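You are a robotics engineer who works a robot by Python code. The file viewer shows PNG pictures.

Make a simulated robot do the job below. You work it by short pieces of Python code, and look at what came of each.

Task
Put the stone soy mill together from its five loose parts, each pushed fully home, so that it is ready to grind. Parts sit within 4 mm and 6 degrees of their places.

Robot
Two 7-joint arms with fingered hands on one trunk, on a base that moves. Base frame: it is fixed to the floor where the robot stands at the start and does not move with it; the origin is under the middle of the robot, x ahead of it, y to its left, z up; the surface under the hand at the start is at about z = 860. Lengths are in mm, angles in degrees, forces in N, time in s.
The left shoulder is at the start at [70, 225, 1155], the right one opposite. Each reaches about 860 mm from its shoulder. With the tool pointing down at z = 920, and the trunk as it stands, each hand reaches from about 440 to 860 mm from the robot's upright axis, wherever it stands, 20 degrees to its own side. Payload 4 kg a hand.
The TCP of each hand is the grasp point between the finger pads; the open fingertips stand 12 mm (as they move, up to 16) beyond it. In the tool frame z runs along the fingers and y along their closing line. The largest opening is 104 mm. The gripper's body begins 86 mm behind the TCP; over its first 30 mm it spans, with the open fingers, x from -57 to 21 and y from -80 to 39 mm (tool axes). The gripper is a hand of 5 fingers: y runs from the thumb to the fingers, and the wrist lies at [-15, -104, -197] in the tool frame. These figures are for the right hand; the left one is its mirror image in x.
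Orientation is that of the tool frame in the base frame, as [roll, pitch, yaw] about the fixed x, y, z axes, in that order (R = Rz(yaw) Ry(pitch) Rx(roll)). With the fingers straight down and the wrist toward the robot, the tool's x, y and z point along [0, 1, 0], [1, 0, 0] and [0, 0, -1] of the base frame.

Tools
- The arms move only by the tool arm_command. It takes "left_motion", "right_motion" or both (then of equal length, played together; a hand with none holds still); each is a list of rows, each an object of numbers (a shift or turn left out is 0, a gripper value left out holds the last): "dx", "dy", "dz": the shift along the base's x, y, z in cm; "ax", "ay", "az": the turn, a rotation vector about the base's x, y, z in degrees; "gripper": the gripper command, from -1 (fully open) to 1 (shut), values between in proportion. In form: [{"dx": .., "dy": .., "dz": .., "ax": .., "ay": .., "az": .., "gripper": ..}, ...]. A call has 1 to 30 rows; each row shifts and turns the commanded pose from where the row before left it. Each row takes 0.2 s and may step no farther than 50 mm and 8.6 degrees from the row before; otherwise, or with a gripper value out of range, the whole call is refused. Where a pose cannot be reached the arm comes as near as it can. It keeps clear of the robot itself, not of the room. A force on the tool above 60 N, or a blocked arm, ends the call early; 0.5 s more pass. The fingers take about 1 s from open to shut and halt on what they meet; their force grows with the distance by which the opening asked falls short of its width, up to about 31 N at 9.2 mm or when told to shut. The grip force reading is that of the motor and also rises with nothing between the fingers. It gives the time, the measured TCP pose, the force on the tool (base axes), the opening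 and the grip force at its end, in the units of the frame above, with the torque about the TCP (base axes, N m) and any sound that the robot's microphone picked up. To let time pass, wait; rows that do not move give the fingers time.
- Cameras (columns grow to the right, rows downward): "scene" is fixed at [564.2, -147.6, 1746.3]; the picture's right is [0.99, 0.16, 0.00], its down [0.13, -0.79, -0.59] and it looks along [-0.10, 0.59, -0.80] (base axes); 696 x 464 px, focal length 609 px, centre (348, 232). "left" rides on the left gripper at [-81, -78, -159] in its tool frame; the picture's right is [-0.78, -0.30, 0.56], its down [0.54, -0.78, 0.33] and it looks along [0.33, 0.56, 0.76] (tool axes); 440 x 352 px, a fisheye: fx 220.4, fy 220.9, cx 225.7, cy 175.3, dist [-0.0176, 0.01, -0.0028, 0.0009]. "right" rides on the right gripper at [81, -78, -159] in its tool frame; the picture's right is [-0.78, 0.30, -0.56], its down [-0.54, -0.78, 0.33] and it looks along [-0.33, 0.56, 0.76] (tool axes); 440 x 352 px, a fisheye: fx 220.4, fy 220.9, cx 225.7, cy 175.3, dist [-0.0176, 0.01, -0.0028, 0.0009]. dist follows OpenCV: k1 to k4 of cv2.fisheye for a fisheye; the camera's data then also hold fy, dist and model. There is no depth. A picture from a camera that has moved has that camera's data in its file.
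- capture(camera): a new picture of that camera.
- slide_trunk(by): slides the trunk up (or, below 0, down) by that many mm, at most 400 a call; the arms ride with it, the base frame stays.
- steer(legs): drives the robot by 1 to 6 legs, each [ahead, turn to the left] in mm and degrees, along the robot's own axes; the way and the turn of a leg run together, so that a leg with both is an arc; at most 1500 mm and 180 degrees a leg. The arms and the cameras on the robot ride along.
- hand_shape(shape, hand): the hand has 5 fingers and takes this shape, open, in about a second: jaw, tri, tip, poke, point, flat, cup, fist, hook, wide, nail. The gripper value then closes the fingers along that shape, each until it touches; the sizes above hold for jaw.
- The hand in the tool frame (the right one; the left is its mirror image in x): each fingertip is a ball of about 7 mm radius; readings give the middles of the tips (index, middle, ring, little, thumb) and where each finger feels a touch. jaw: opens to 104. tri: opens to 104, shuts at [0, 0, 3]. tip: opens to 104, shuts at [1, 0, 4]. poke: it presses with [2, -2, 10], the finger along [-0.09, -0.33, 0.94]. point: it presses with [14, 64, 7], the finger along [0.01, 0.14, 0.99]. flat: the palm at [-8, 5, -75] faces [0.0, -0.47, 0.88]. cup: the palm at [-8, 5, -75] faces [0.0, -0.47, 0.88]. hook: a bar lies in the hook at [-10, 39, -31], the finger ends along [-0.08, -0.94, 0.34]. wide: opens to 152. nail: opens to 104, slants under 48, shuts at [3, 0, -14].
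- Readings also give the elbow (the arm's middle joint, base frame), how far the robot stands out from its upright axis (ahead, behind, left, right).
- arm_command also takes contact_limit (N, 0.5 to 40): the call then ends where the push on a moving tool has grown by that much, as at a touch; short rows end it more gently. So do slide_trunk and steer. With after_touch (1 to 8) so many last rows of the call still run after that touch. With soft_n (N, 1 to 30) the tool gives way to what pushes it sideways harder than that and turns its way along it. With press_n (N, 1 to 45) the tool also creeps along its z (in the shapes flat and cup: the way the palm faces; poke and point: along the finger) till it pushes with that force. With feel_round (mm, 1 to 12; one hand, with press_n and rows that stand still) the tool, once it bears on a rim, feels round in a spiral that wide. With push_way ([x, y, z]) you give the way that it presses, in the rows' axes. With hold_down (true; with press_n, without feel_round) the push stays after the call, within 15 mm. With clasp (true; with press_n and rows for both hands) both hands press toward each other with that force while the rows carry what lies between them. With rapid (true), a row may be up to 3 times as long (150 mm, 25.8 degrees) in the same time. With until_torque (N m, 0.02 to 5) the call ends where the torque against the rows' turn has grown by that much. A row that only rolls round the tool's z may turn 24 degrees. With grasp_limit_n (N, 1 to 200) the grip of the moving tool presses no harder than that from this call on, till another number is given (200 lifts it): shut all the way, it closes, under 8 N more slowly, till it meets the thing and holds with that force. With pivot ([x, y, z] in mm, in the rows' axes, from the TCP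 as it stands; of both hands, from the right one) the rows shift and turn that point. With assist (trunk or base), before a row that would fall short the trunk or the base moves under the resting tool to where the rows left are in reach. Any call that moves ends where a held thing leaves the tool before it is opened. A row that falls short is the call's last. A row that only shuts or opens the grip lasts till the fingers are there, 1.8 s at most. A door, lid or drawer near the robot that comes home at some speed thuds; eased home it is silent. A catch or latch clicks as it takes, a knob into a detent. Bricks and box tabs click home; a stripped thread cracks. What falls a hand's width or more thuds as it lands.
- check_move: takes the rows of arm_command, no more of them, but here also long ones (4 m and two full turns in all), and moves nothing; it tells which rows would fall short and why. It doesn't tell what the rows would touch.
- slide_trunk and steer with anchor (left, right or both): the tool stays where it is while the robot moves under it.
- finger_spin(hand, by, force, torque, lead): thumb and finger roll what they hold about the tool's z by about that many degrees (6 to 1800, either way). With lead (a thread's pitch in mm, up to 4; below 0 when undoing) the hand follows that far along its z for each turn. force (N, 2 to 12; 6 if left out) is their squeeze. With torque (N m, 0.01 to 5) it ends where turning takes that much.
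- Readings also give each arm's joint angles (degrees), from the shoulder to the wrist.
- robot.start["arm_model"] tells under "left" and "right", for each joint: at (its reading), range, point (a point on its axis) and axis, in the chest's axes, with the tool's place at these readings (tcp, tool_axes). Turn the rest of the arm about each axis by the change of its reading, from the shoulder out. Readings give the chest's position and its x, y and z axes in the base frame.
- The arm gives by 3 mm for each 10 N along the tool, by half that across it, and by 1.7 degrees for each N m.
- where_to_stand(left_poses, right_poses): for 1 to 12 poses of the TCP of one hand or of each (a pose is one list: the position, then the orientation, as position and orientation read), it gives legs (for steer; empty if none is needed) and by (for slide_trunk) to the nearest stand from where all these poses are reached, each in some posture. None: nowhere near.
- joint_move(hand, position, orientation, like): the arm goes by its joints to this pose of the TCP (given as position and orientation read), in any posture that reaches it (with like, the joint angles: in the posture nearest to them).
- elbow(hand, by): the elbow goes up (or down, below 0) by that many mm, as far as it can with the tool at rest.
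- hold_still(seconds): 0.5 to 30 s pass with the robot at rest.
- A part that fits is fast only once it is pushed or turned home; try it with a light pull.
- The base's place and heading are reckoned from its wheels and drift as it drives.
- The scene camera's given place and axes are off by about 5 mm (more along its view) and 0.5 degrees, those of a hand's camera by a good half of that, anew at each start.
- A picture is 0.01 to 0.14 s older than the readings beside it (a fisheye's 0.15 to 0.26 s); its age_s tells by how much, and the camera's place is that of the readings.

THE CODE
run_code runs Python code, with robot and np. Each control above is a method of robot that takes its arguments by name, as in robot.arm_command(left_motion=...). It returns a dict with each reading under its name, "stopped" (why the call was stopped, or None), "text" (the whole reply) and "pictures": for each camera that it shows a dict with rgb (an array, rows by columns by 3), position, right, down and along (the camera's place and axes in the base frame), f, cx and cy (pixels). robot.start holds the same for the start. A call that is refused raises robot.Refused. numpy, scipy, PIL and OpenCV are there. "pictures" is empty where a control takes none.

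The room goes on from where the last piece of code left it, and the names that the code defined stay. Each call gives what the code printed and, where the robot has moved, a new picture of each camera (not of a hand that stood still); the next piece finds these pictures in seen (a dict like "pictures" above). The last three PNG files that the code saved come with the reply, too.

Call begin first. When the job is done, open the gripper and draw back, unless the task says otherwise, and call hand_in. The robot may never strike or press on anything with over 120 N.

Request:
begin()

```text
The code runs in /workdir/runs/start0.
time_s: 0.0
left_position: [319.6, 426.2, 1199.1]
left_orientation: [179.9, 0.0, 90.1]
left_contact_force: [-0.4, 0.3, -0.2]
left_ft_torque: [0.01, 0.0, -0.01]
left_finger_gap: 103.7
left_finger_force: 0.1
left_shape: jaw
left_fingertips: [[-5.8, 58.2, 3.3], [11.4, 59.3, 3.8], [28.4, 59.8, 0.0], [43.4, 57.3, -19.4], [-0.6, -58.7, 2.5]]
left_joint angles: [-10.5, 84.9, 70.7, 119.9, 98.9, -111.7, 27.1]
left_elbow: [75.3, 552.6, 1143.9]
right_position: [439.5, 16.1, 1248.5]
right_orientation: [179.9, 0.1, 90.0]
right_contact_force: [-0.5, -0.1, 0.0]
right_ft_torque: [0.0, 0.02, 0.01]
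right_finger_gap: 103.4
right_finger_force: 0.1
right_shape: jaw
right_fingertips: [[5.9, 57.4, 2.7], [-11.8, 58.7, 3.7], [-27.5, 58.4, 0.1], [-42.8, 56.7, -19.0], [0.0, -58.9, 2.2]]
right_joint angles: [115.5, 11.6, -63.2, 97.0, 80.8, -115.2, 80.6]
right_elbow: [361.1, -274.0, 1304.6]
trunk travel left (down, up): [-650.0, 290.0]
robot x, y, heading: [4.2, -0.6, 0.0]
stands out: [516.0, 270.0, 621.0, 341.0]
chest position: [-0.1, -1.6, 1155.6]
chest axes: [[1.0, 0.0, -0.0001], [0.0, 1.0, -0.0002], [0.0001, 0.0002, 1.0]]
at 0 s; pictures: scene, right, left
```

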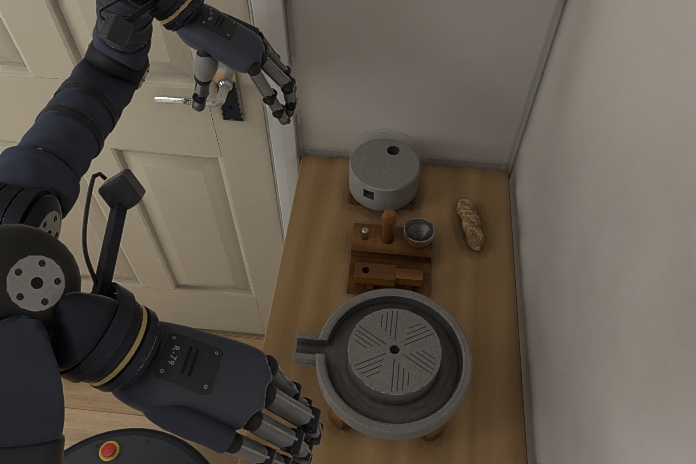

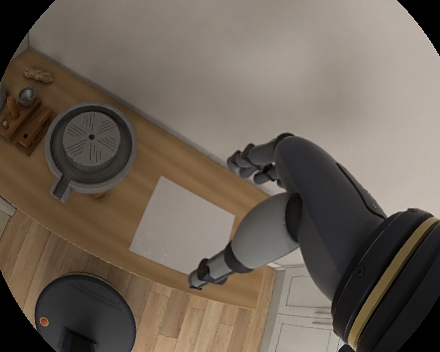

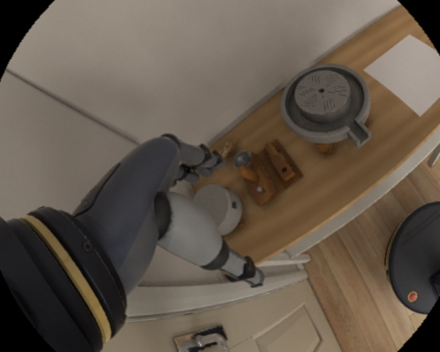

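```python
from PIL import Image
import cv2, json
print(robot.start.keys())
P=robot.start['pictures']
for k,v in P.items():
    print(k,{a:b for a,b in v.items() if a!='rgb'})
def crop(p,x0,y0,x1,y1,s,name):
    im=Image.fromarray(p['rgb']).crop((x0,y0,x1,y1)).resize(((x1-x0)*s,(y1-y0)*s),Image.LANCZOS)
    im.save(name)
crop(P['scene'],320,120,500,310,5,'a.png')
crop(P['scene'],280,270,490,460,5,'b.png')
print(robot.start['arm_model'])
```

```text
dict_keys(['stopped', 'text', 'time_s', 'left_position', 'left_orientation', 'left_contact_force', 'left_ft_torque', 'left_finger_gap', 'left_finger_force', 'left_shape', 'left_fingertips', 'left_joint angles', 'left_elbow', 'right_position', 'right_orientation', 'right_contact_force', 'right_ft_torque', 'right_finger_gap', 'right_finger_force', 'right_shape', 'right_fingertips', 'right_joint angles', 'right_elbow', 'trunk travel left (down, up)', 'robot x, y, heading', 'stands out', 'chest position', 'chest axes', 'pictures', 'arm_model'])
scene {'position': array([ 564.2, -147.6, 1746.3]), 'right': array([0.9868, 0.1616, 0.    ]), 'down': array([ 0.1299, -0.7932, -0.5949]), 'along': array([-0.0962,  0.5871, -0.8038]), 'f': 609.0, 'cx': 348.0, 'cy': 232.0, 'age_s': 0.032}
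right {'position': array([ 362.5,   97.4, 1410.1]), 'right': array([ 0.2971, -0.7751,  0.5576]), 'down': array([-0.7761, -0.5361, -0.3318]), 'along': array([ 0.5561, -0.3342, -0.761 ]), 'f': 220.4, 'cx': 225.7, 'cy': 175.3, 'fy': 220.9, 'dist': array([-0.0176,  0.01  , -0.0028,  0.0009]), 'model': 'fisheye', 'age_s': 0.252}
left {'position': array([ 241.9,  347.5, 1358.6]), 'right': array([-0.2958, -0.7759, -0.5571]), 'down': array([-0.7766,  0.535 , -0.3326]), 'along': array([ 0.5561,  0.3343, -0.761 ]), 'f': 220.4, 'cx': 225.7, 'cy': 175.3, 'fy': 220.9, 'dist': array([-0.0176,  0.01  , -0.0028,  0.0009]), 'model': 'fisheye', 'age_s': 0.194}
{'left': {'at': [-10.46, 84.92, 70.74, 119.89, 98.91, -111.74, 27.11], 'range': [[-66.0, 170.0], [-23.0, 147.0], [-147.0, 147.0], [2.0, 144.0], [-164.0, 164.0], [-115.0, 115.0], [-172.0, 172.0]], 'point': [[69.8, 154.8, 0.1], [69.8, 224.8, 0.1], [68.2, 323.4, -8.5], [74.4, 555.1, -11.3], [122.4, 531.2, 74.5], [214.6, 441.8, 241.7], [247.7, 441.8, 197.8]], 'axis': [[0.0, -1.0, -0.0002], [0.9834, 0.0, -0.1813], [0.0161, -0.9961, 0.0869], [0.8688, -0.0291, -0.4943], [-0.4371, 0.4241, -0.7932], [-0.3645, -0.8897, -0.2748], [-0.6019, -0.0001, 0.7986]], 'slides': [False, False, False, False, False, False, False], 'tcp': [319.0, 426.8, 44.5], 'tool_axes': [[0.0006, 1.0, 0.0006], [1.0, -0.0006, 0.0001], [0.0001, 0.0006, -1.0]]}, 'right': {'at': [115.46, 11.65, -63.24, 97.0, 80.78, -115.17, 80.6], 'range': [[-66.0, 170.0], [-23.0, 147.0], [-147.0, 147.0], [2.0, 144.0], [-164.0, 164.0], [-115.0, 115.0], [-172.0, 172.0]], 'point': [[69.8, -155.2, 0.0], [69.8, -225.2, 0.0], [157.4, -245.2, 41.7], [361.0, -274.4, 148.7], [364.8, -187.7, 200.8], [335.6, 0.4, 291.3], [368.7, 0.5, 247.4]], 'axis': [[0.0, -1.0, -0.0002], [0.4299, 0.0002, -0.9029], [0.8843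, -0.202, 0.4211], [-0.466, -0.4411, 0.767], [-0.1384, 0.8925, 0.4293], [0.7879, -0.1634, 0.5937], [0.6019, 0.001, -0.7986]], 'slides': [False, False, False, False, False, False, False], 'tcp': [440.1, 15.6, 94.1], 'tool_axes': [[-0.0005, 1.0, 0.0009], [1.0, 0.0005, 0.0001], [0.0001, 0.0009, -1.0]]}}
at 0 s; pictures: a.png, b.png
```

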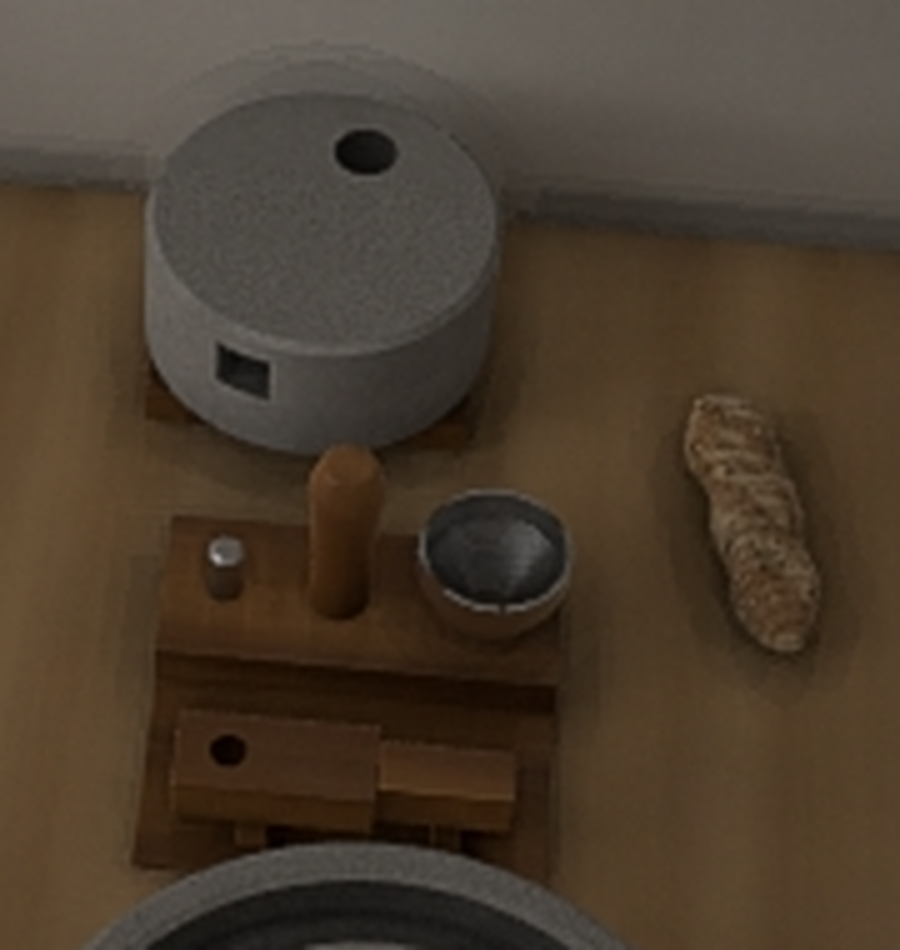

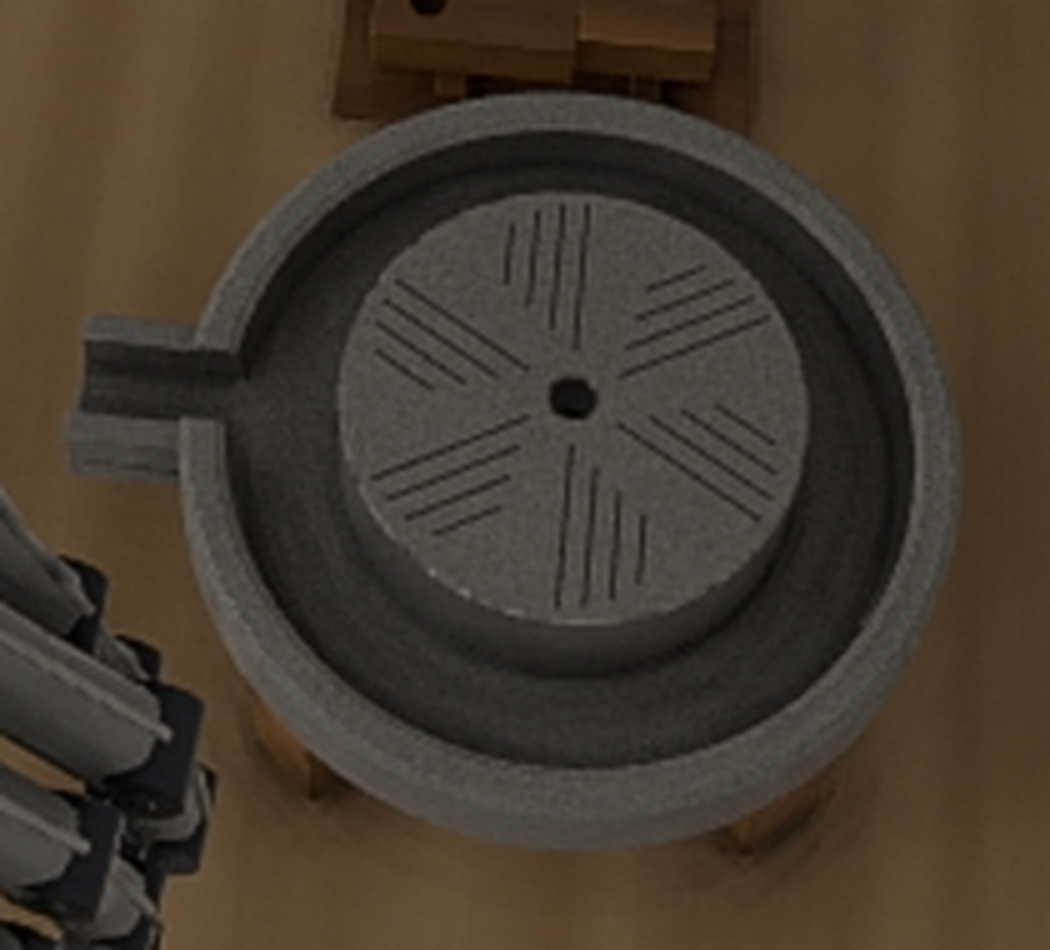

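```python
from scipy.spatial.transform import Rotation as Rot
np.set_printoptions(precision=1,suppress=True,linewidth=150)
def ray(p,u,v):
    if p.get('model')=='fisheye':
        K=np.array([[p['f'],0,p['cx']],[0,p['fy'],p['cy']],[0,0,1.]])
        xy=cv2.fisheye.undistortPoints(np.array([[[u,v]]],float),K,np.array(p['dist'],float))[0,0]
    else:
        xy=np.array([(u-p['cx'])/p['f'],(v-p['cy'])/p['f']])
    d=xy[0]*np.array(p['right'])+xy[1]*np.array(p['down'])+np.array(p['along'])
    return np.array(p['position'],float),d/np.linalg.norm(d)
def onz(p,u,v,z):
    o,d=ray(p,u,v); return o+d*(z-o[2])/d[2]
def proj(p,X):
    X=np.atleast_2d(np.array(X,float))-np.array(p['position'])
    c=np.stack([X@np.array(p['right']),X@np.array(p['down']),X@np.array(p['along'])],1)
    if p.get('model')=='fisheye':
        r=np.hypot(c[:,0],c[:,1]); th=np.arctan2(r,c[:,2]); k=p['dist']
        td=th*(1+k[0]*th**2+k[1]*th**4+k[2]*th**6+k[3]*th**8)
        s=td/np.maximum(r,1e-9)
        return np.stack([p['f']*c[:,0]*s+p['cx'],p['fy']*c[:,1]*s+p['cy']],1)
    return np.stack([p['f']*c[:,0]/c[:,2]+p['cx'],p['f']*c[:,1]/c[:,2]+p['cy']],1)
def tri(obs):
    A=np.zeros((3,3));b=np.zeros(3);rs=[]
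    for p,u,v in obs:
        o,d=ray(p,u,v);M=np.eye(3)-np.outer(d,d);A+=M;b+=M@o;rs.append((o,M))
    X=np.linalg.solve(A,b)
    return X,[round(float(np.linalg.norm(M@(X-o))),1) for o,M in rs]
def crop(p,x0,y0,x1,y1,s,name,pts=None,gain=1.0,grid=True):
    from PIL import ImageDraw
    a=np.clip(p['rgb'].astype(float)*gain,0,255).astype(np.uint8)
    im=Image.fromarray(a).crop((x0,y0,x1,y1)).resize(((x1-x0)*s,(y1-y0)*s),Image.BICUBIC)
    d=ImageDraw.Draw(im)
    if grid:
        st=10 if s>=4 else 20
        for x in range((x0//st+1)*st,x1,st):
            X=(x-x0+.5)*s; d.line([X,0,X,6],fill=(255,255,0)); d.text((X-8,7),str(x),fill=(255,255,0))
        for y in range((y0//st+1)*st,y1,st):
            Y=(y-y0+.5)*s; d.line([0,Y,6,Y],fill=(255,255,0)); d.text((8,Y-5),str(y),fill=(255,255,0))
    if pts is not None:
        for u,v in proj(p,pts):
            X=(u-x0+.5)*s;Y=(v-y0+.5)*s
            d.ellipse([X-1.5,Y-1.5,X+1.5,Y+1.5],fill=(255,0,0))
    im.save(name)
S0=P['scene'];L0=P['left'];R0=P['right']
crop(L0,180,50,390,250,5,'a.png',gain=1.4)
crop(R0,0,50,160,220,6,'b.png',gain=1.4)
print(tri([(S0,394.2,349.2),(L0,321.5,90.5),(R0,91.3,136.7)]))
for n,(u,v) in dict(pin=(365,231),stone=(384,164),arm=(365,270),corner=(511,173),c2=(302,155),edge=(264,350),wall=(525,400)).items():
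    print(n,onz(S0,u,v,860),onz(S0,u,v,920))
```

```text
(array([565.2, 227.3, 974.2]), [2.1, 1.7, 2.0])
pin [488.2 507.  860. ] [493.3 462.7 920. ]
stone [501.3 676.  860. ] [505.5 620.3 920. ]
arm [500.4 423.8 860. ] [504.7 385.1 920. ]
corner [748.7 692.4 860. ] [736.2 635.5 920. ]
c2 [336.5 673.7 860. ] [351.9 618.1 920. ]
edge [364.4 248.9 860. ] [378. 222. 920.]
wall [771.5 232.6 860. ] [757.5 206.9 920. ]
at 0 s; pictures: a.png, b.png
```

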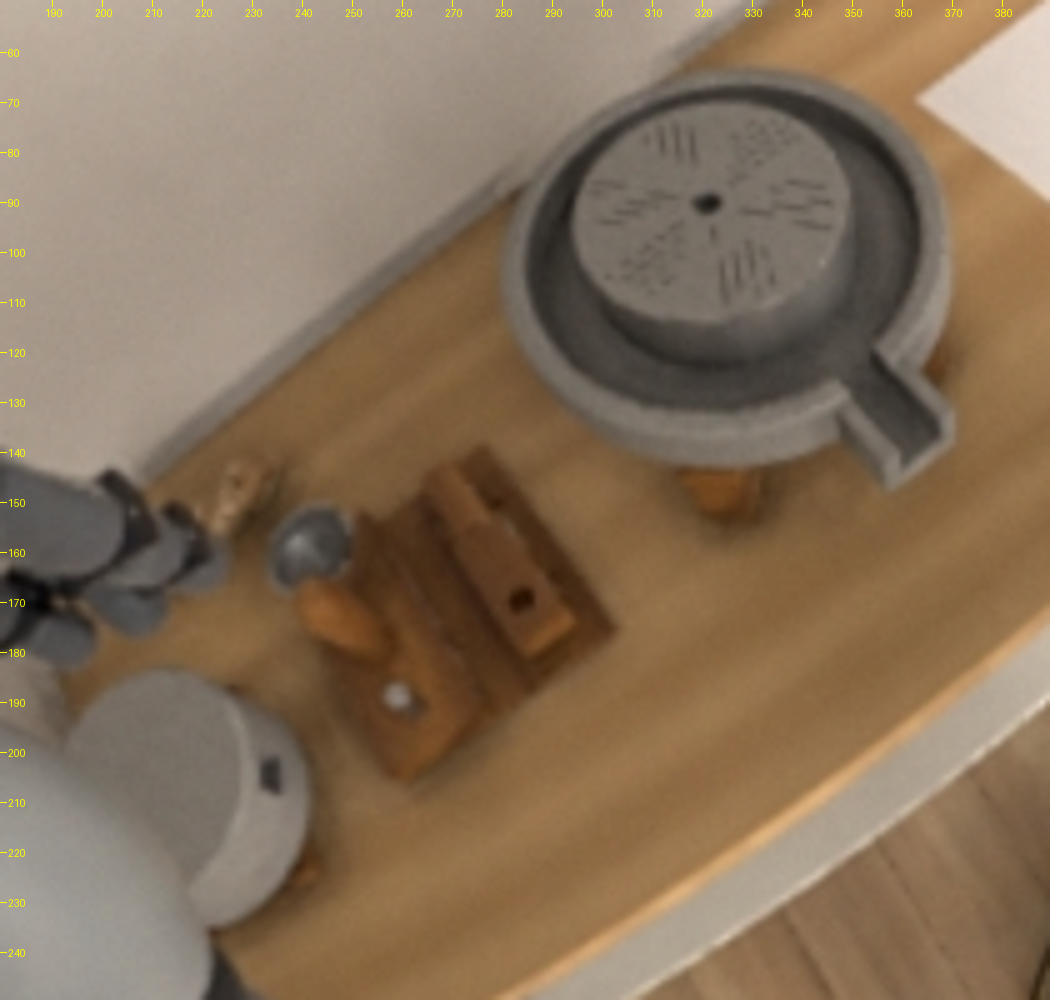

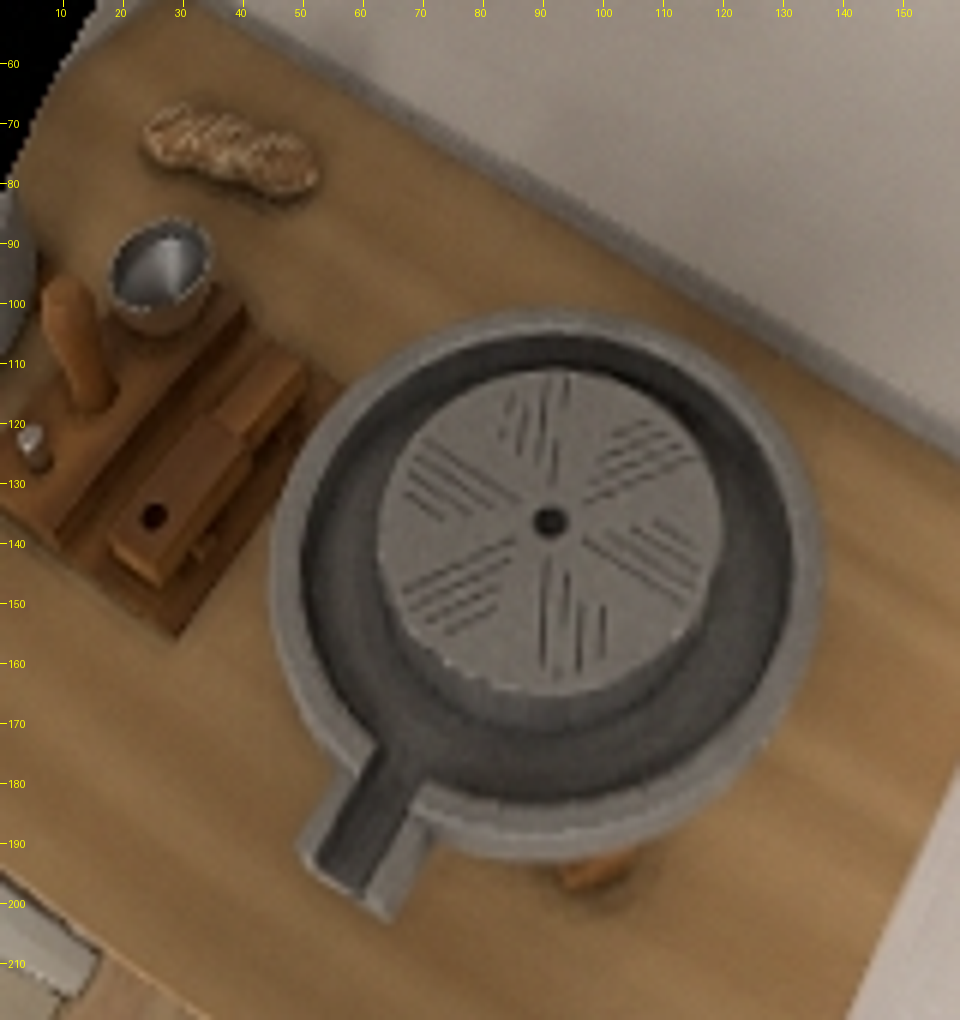

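```python
def sp(X,Y,x0=320,y0=120,s=5): return (x0+X/s-.5,y0+Y/s-.5)
def lp(X,Y): return (180+X/5-.5,50+Y/5-.5)
def rp(X,Y): return (X/6-.5,50+Y/6-.5)
T={}
for n,s,l,r in [('pin top',(226,550),(397,694),(30,438)),('arm hole',(228,750),(522,600),(154,515)),('funnel rim c',(495,550),(311,545),(162,265)),('handle top',(346,462),(312,597),(64,292)),
   ('sq hole',(244,370),(271,776),None),('rack c1',(134,864),(617,630),(176,640)),('arm c top far',(177,712),(526,652),(110,542)),('arm c top near',(173,785),(573,612),(156,577)),('ten end far',(515,752),(425,478),(281,349)),('ten end near',(513,797),(447,462),(305,368))]:
    obs=[(S0,*sp(*s)),(L0,*lp(*l))]+([(R0,*rp(*r))] if r else [])
    T[n]=tri(obs); print(n,T[n])
# bed stone
for X,Y in [(340,400),(808,420),(575,192),(575,625),(550,398),(598,398)]:
    print(onz(S0,*sp(X,Y,280,270),974))
print('upper stone')
for z in (925,935,945):
  print(z,[onz(S0,*sp(X,Y),z) for X,Y in [(150,215),(497,230),(325,92),(320,352),(366,151),(335,151),(398,152)]])
print('funnel',[onz(S0,*sp(X,Y),T['funnel rim c'][0][2]) for X,Y in [(419,550),(571,553)]])
print('pin',[onz(S0,*sp(X,Y),T['pin top'][0][2]) for X,Y in [(208,550),(244,550)]])
print('handle',[onz(S0,*sp(X,Y),T['handle top'][0][2]-12) for X,Y in [(309,490),(384,490)]])
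```

```text
pin top (array([487.7, 480.5, 898.9]), [2.9, 1.7, 4.0])
arm hole (array([500.1, 406. , 888.6]), [2.4, 1.4, 3.0])
funnel rim c (array([580.2, 484. , 914.7]), [2.2, 1.6, 3.3])
handle top (array([527.2, 483.1, 952.2]), [2.3, 1.5, 2.6])
sq hole (array([485.1, 556.2, 905.2]), [1.4, 1.4])
rack c1 (array([472.8, 374.7, 857.3]), [2.9, 1.5, 3.8])
arm c top far (array([479.5, 418.6, 883.9]), [4.3, 2.9, 2.5])
arm c top near (array([482.3, 388.6, 884.8]), [4.9, 2.4, 3.8])
ten end far (array([595.5, 418.9, 887.6]), [3.1, 1.5, 2.4])
ten end near (array([596.9, 403.7, 884.7]), [2.4, 1.1, 2.7])
[503.7 217.2 974. ]
[631.7 232.1 974. ]
[560.1 292.7 974. ]
[575.3 163.5 974. ]
[560.9 227.2 974. ]
[573.9 229.3 974. ]
upper stone
925 [array([443. , 609.1, 925. ]), array([569.2, 622.2, 925. ]), array([498.3, 682.3, 925. ]), array([512.9, 553.8, 925. ]), array([517.3, 654.1, 925. ]), array([505.9, 652.2, 925. ]), array([529.1, 655.5, 925. ])]
935 [array([444.5, 599.9, 935. ]), array([569.1, 612.8, 935. ]), array([499.1, 672.2, 935. ]), array([513.5, 545.3, 935. ]), array([517.9, 644.4, 935. ]), array([506.6, 642.5, 935. ]), array([529.5, 645.8, 935. ])]
945 [array([446. , 590.7, 945. ]), array([569.1, 603.5, 945. ]), array([499.9, 662.1, 945. ]), array([514.1, 536.7, 945. ]), array([518.4, 634.6, 945. ]), array([507.3, 632.8, 945. ]), array([530., 636., 945.])]
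funnel [array([556.8, 480.3, 914.7]), array([608. , 487.4, 914.7])]
pin [array([484.4, 480.4, 898.9]), array([496.7, 482.4, 898.9])]
handle [array([517.9, 480. , 940.2]), array([542.7, 484.1, 940.2])]
at 0 s; pictures: none, as the robot has not moved
```

```python
ST=dict(robot.start)
def upd(r):
    for k,v in r.items():
        if k not in('pictures',): ST[k]=v
    return r
def pose(h):
    return np.array(ST[h+'_position'],float),Rot.from_euler('xyz',ST[h+'_orientation'],degrees=True)
def Rdown(yaw): return Rot.from_euler('xyz',[180,0,yaw],degrees=True)
def rows_to(p0,r0,p1,r1,step=35,astep=7,grip=None):
    d=np.array(p1,float)-p0; rv=(r1*r0.inv()).as_rotvec(degrees=True)
    n=int(max(1,np.ceil(np.linalg.norm(d)/step),np.ceil(np.linalg.norm(rv)/astep)))
    row=dict(dx=d[0]/n/10,dy=d[1]/n/10,dz=d[2]/n/10,ax=rv[0]/n,ay=rv[1]/n,az=rv[2]/n)
    row={k:float(v) for k,v in row.items()}
    if grip is not None: row['gripper']=float(grip)
    return [dict(row) for _ in range(n)]
def show(h,r=None):
    print(h,'t',ST['time_s'],'p',ST[h+'_position'],'o',ST[h+'_orientation'],'F',ST[h+'_contact_force'],'T',ST[h+'_ft_torque'],'gap',ST[h+'_finger_gap'],'gf',ST[h+'_finger_force'],'elb',ST[h+'_elbow'],'stop',ST['stopped'])
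def cmd(h,rows,quiet=False,**kw):
    r=upd(robot.arm_command(**{h+'_motion':rows},**kw))
    if not quiet: show(h)
    return r
def goto(h,p1=None,r1=None,step=35,astep=7,grip=None,quiet=False,**kw):
    p0,r0=pose(h)
    if p1 is None:p1=p0
    if r1 is None:r1=r0
    rows=rows_to(p0,r0,p1,r1,step,astep,grip)
    for i in range(0,len(rows),30):
        r=cmd(h,rows[i:i+30],quiet=quiet,**kw)
        if r['stopped']: break
    return r
def chk(h,wps):
    p0,r0=pose(h);rows=[]
    for p1,r1 in wps:
        rows+=rows_to(p0,r0,p1,r1,1e4,90);p0,r0=np.array(p1,float),r1
    r=robot.check_move(**{h+'_motion':rows});print(r['text']);return r
r=chk('left',[([520,430,1050],Rdown(90)),([520,430,1050],Rdown(180)),([520,405,880],Rdown(180)),([488,480,890],Rdown(180)),([488,480,1050],Rdown(180)),([565,227,1050],Rdown(180)),([460,227,1005],Rdown(180))])
print(r.keys())
r=chk('left',[([505,590,1050],Rdown(90)),([505,605,900],Rdown(120)),([505,605,1050],Rdown(150))])
```

```text
left hand would fall short: row 7, 8 (row 7: joint 1, 2, 6 at its end (1 is at the shoulder); short by 34.0 mm and 0.0 degrees; another posture of the arm reaches the last pose; with assist the robot looks for a place from which the rows are in reach)
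left fingertips at the last pose, as now bent (base frame): [[466.0, 286.0, 1002.0], [449.0, 287.0, 1001.0], [432.0, 288.0, 1005.0], [417.0, 285.0, 1024.0], [459.0, 169.0, 1003.0]]
dict_keys(['stopped', 'text', 'left hand would fall short', 'left fingertips at the last pose, as now bent (base frame)', 'pictures'])
every row is in reach
left fingertips at the last pose, as now bent (base frame): [[539.0, 653.0, 1047.0], [525.0, 662.0, 1046.0], [511.0, 672.0, 1050.0], [496.0, 677.0, 1069.0], [475.0, 555.0, 1048.0]]
at 0 s; pictures: scene
```

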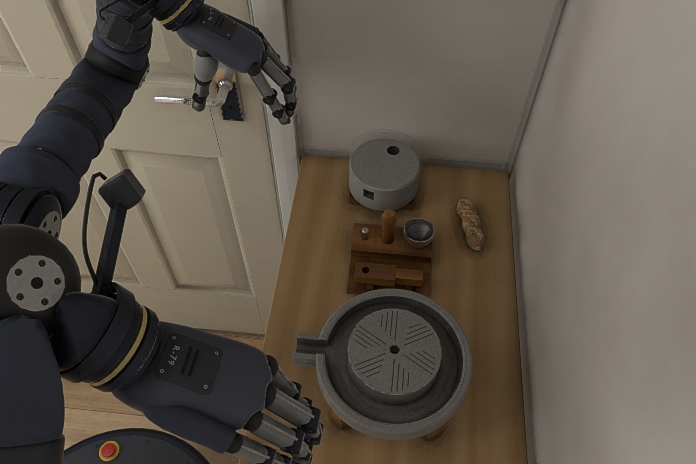

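```python
V=[]  # stored views
def snap(cam,tag=''):
    robot.hold_still(seconds=0.5)
    r=robot.capture(camera=cam); p=r['pictures'][cam]; p=dict(p)
    if cam!='scene':
        upd({k:v for k,v in r.items() if k.startswith(cam+'_')})
        p['tcp'],p['R']=pose(cam)
    p['cam']=cam;p['tag']=tag;V.append(p);print('view',len(V)-1,cam,tag);return p
goto('right',[460,-120,1200])
goto('left',[480,440,1120])
goto('left',[530,450,1020])
p=snap('left','rack')
crop(p,120,40,400,300,4,'a.png',gain=1.3)
print(ST['left_joint angles'],ST['chest position'])
```

```text
right t 1.5 p [459.0, -118.7, 1200.0] o [179.9, 0.0, 90.1] F [0.9, 0.9, -0.6] T [-0.01, -0.01, 0.0] gap 103.4 gf 0.0 elb [294.6, -420.7, 1297.5] stop None
left t 3.3 p [478.0, 441.8, 1120.5] o [-180.0, 0.0, 90.1] F [-0.3, 0.4, -1.0] T [0.0, 0.04, -0.01] gap 103.7 gf 0.0 elb [99.7, 551.3, 1197.5] stop None
left t 4.5 p [529.6, 451.7, 1019.6] o [-180.0, 0.0, 90.0] F [0.5, 0.7, -0.2] T [-0.01, -0.02, -0.03] gap 103.7 gf 0.1 elb [125.3, 547.6, 1197.5] stop None
view 0 left rack
[-41.6, 99.3, 46.5, 102.1, 84.6, -58.2, 22.1] [0.2, 1.1, 1157.9]
at 5 s; pictures: scene, right, left, a.png
```

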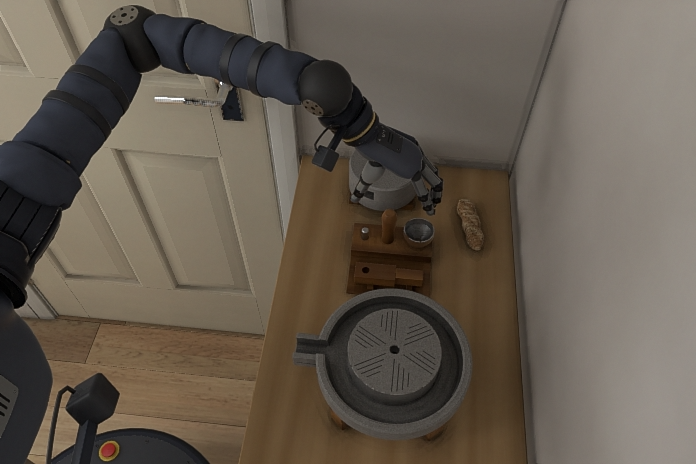

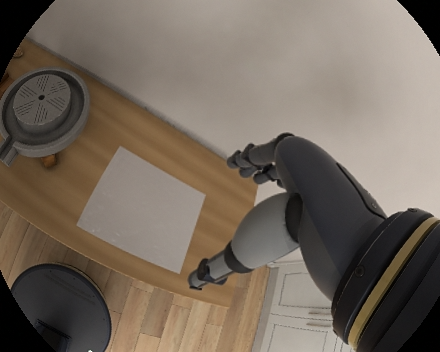

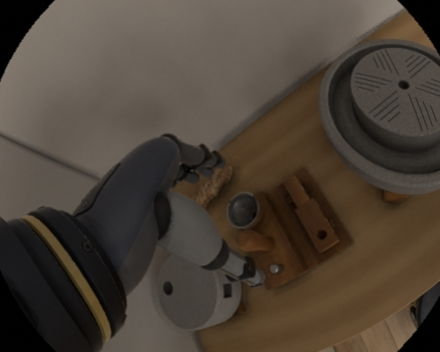

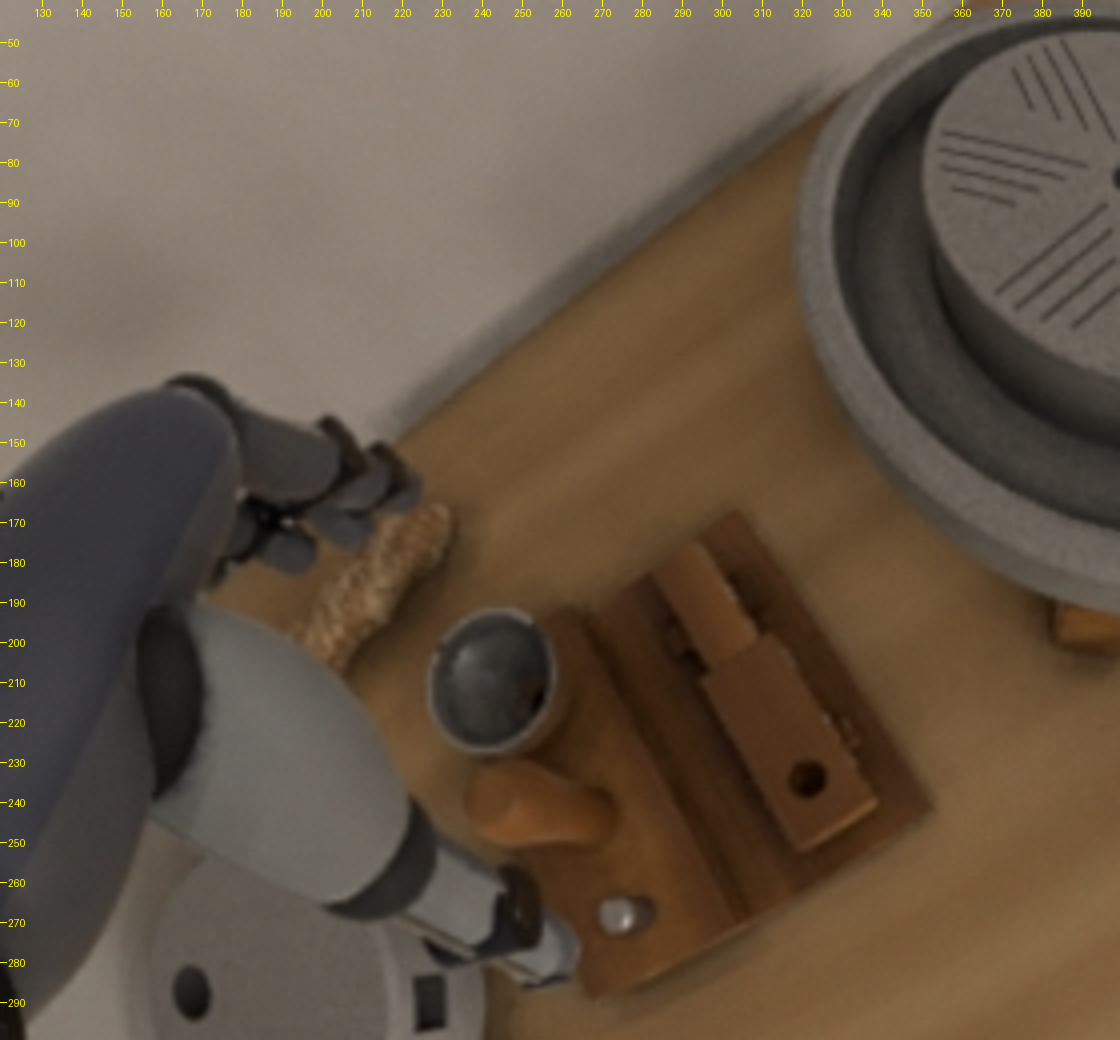

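```python
goto('left',[500,500,1010],Rdown(135))
snap('left','y135')
goto('left',[480,510,1010],Rdown(180))
snap('left','y180')
goto('left',[490,430,1020],Rdown(180))
snap('left','y180b')
for i,n in zip((1,2,3),'abc'):
    crop(V[i],110,30,440,352,3,n+'.png',gain=1.3)
print(ST['left_joint angles'],ST['chest position'])
```

```text
left t 6.7 p [504.7, 498.3, 1008.8] o [-180.0, 0.2, 135.0] F [-0.7, 0.2, 0.1] T [0.0, -0.01, 0.01] gap 103.7 gf 0.0 elb [129.1, 546.6, 1206.0] stop None
view 1 left y135
left t 8.9 p [478.0, 510.1, 1011.4] o [-179.9, -0.1, -179.9] F [0.7, -0.3, 0.1] T [0.02, 0.02, 0.0] gap 103.7 gf 0.0 elb [178.4, 523.0, 1242.9] stop None
view 2 left y180
left t 10.4 p [492.0, 429.9, 1020.5] o [179.9, -0.1, 179.8] F [0.1, 0.4, 0.0] T [0.0, 0.02, 0.02] gap 103.7 gf 0.1 elb [219.1, 486.8, 1289.3] stop None
view 3 left y180b
[-43.9, 125.3, 40.0, 104.5, 82.5, -97.9, 127.3] [0.2, -1.2, 1154.6]
at 11 s; pictures: scene, left, a.png, b.png, c.png
```

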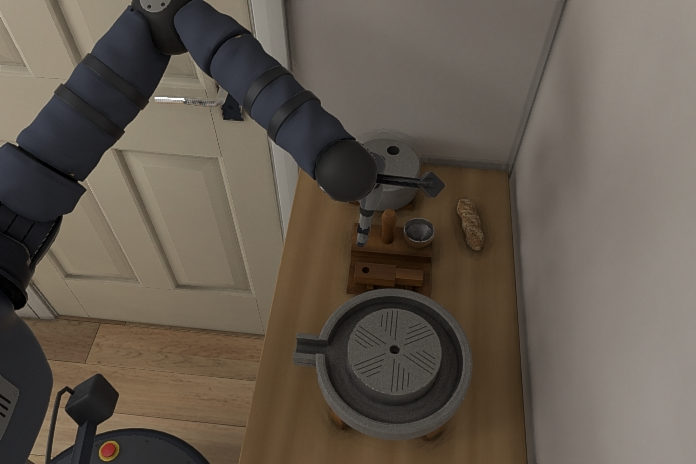

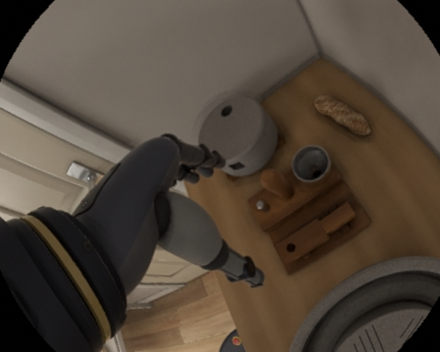

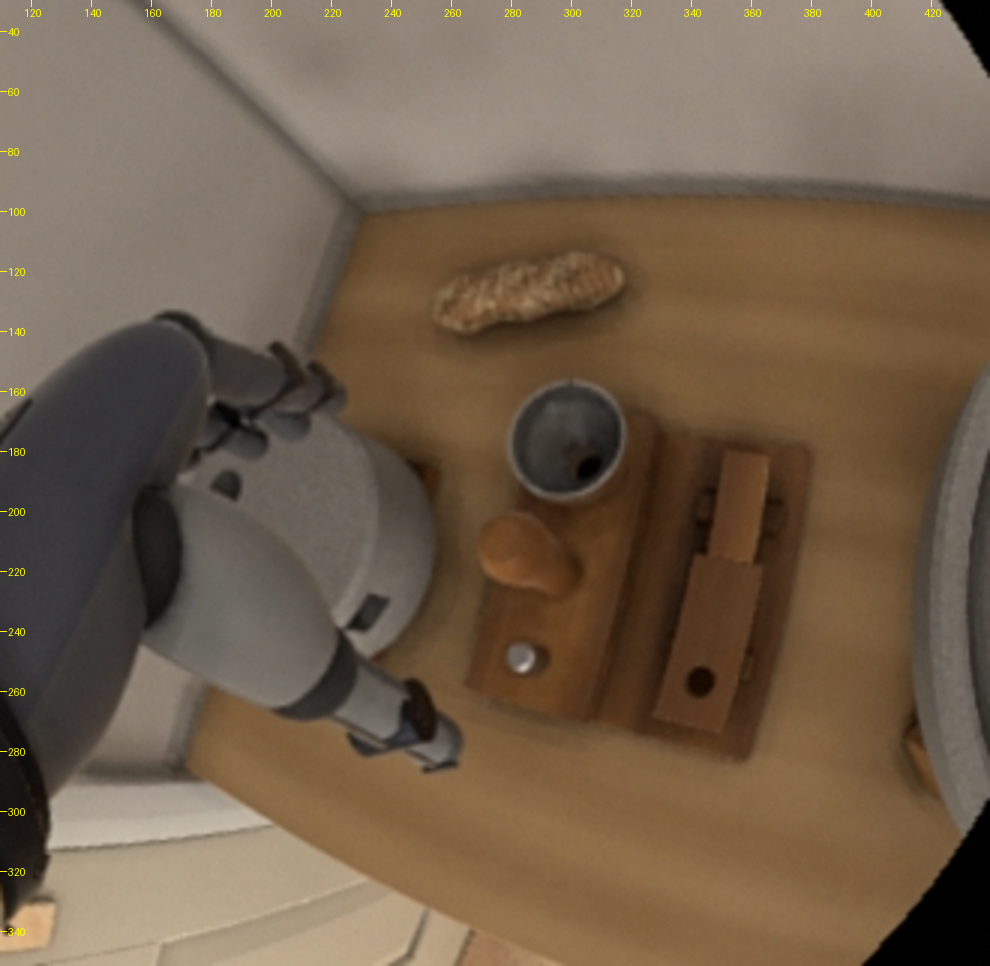

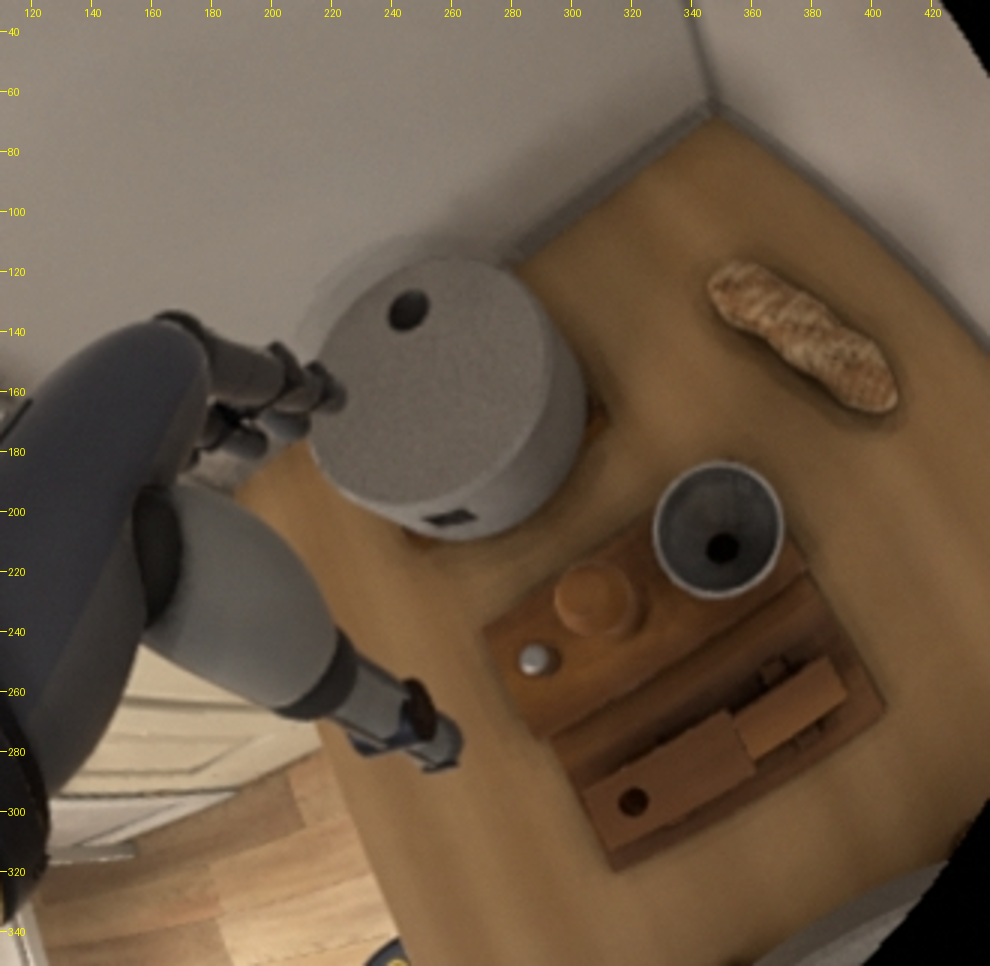

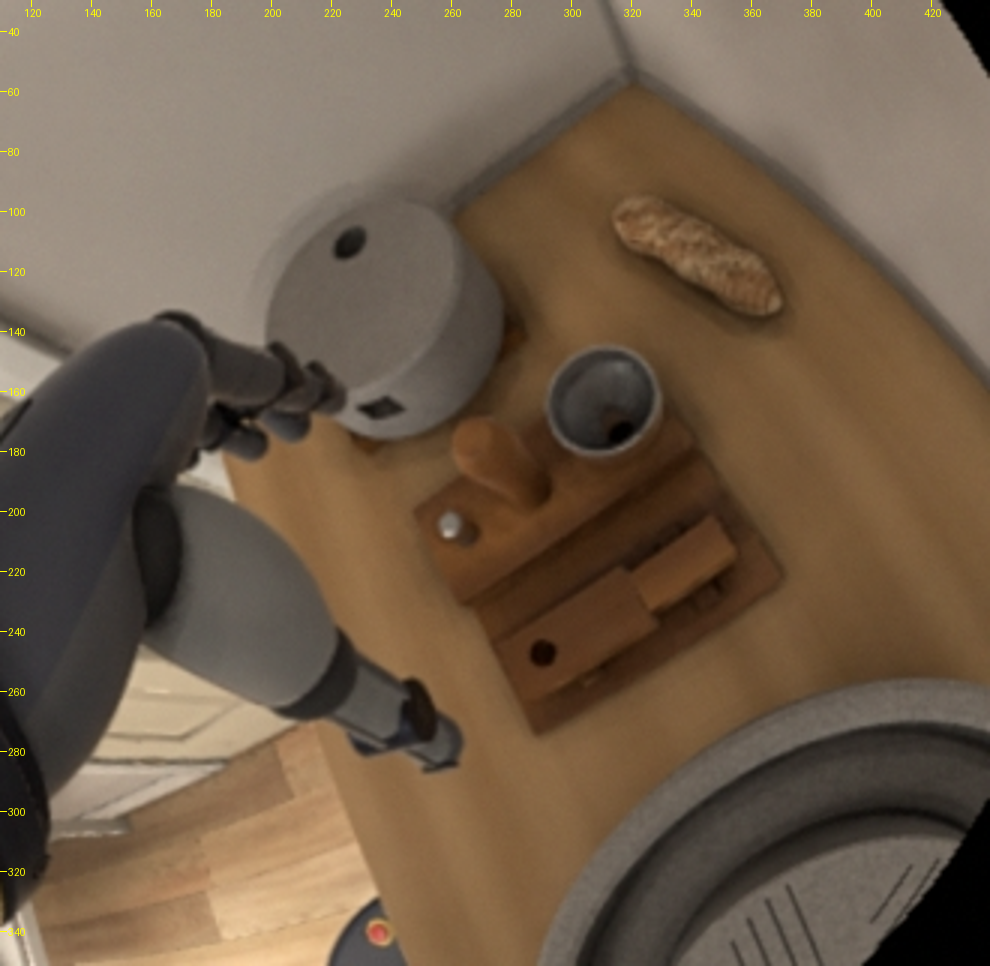

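```python
for v in V: print(v['tcp'],v['R'].as_euler('xyz',degrees=True),v['position'], v['R'].inv().apply(v['position']-v['tcp']))
goto('left',[560,340,1040],Rdown(150))
snap('left','mill150')
goto('left',[600,270,1025],Rdown(110))
snap('left','mill110')
goto('left',[600,230,1025],Rdown(60))
snap('left','mill60')
for i,n in zip((4,5,6),'abc'):
    crop(V[i],110,30,440,352,3,n+'.png',gain=1.3)
print(ST['left_joint angles'],ST['chest position'])
for v in V[4:]: print(v['tcp'],v['R'].as_euler('xyz',degrees=True),v['position'], v['R'].inv().apply(v['position']-v['tcp']))
```

```text
[ 529.6  451.7 1019.6] [-180.    0.   90.] [ 451.   371.9 1178.5] [ -79.8  -78.6 -158.9]
[ 504.7  498.3 1008.8] [-180.     0.2  135. ] [ 505.8  386.1 1168.5] [ -80.7  -78.6 -159.4]
[ 478.   510.1 1011.4] [-179.9   -0.1 -179.9] [ 561.1  432.1 1170.5] [ -82.7  -78.4 -159.1]
[ 492.   429.9 1020.5] [179.9  -0.1 179.8] [ 574.7  352.8 1180.2] [ -82.7  -76.5 -160. ]
left t 12.3 p [560.1, 338.9, 1037.6] o [179.9, -0.2, 150.0] F [0.0, 0.2, 1.1] T [0.02, -0.01, 0.01] gap 103.7 gf 0.1 elb [257.0, 443.5, 1311.4] stop None
view 4 left mill150
left t 14.3 p [597.6, 272.2, 1027.7] o [-179.8, 0.0, 109.9] F [-0.7, 0.7, 0.5] T [-0.01, 0.01, -0.02] gap 103.7 gf 0.1 elb [265.8, 452.4, 1297.8] stop None
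view 5 left mill110
left t 16.9 p [600.4, 227.7, 1023.3] o [179.9, 0.1, 60.0] F [0.3, 0.3, -1.0] T [-0.01, -0.03, 0.01] gap 103.7 gf 0.1 elb [262.5, 468.6, 1272.7] stop None
view 6 left mill60
[-56.3, 130.1, 54.3, 96.3, 103.4, -42.9, 11.2] [1.8, 1.2, 1155.6]
[ 560.1  338.9 1037.6] [179.9  -0.2 150. ] [ 592.4  230.8 1197. ] [ -81.5  -77.2 -159.8]
[ 597.6  272.2 1027.7] [-179.8    0.   109.9] [ 553.1  170.6 1187.5] [ -80.4  -77.  -159.5]
[ 600.4  227.7 1023.3] [179.9   0.1  60. ] [ 492.3  198.2 1182.9] [ -79.9  -78.6 -159.6]
at 17 s; pictures: scene, left, a.png, b.png, c.png
```

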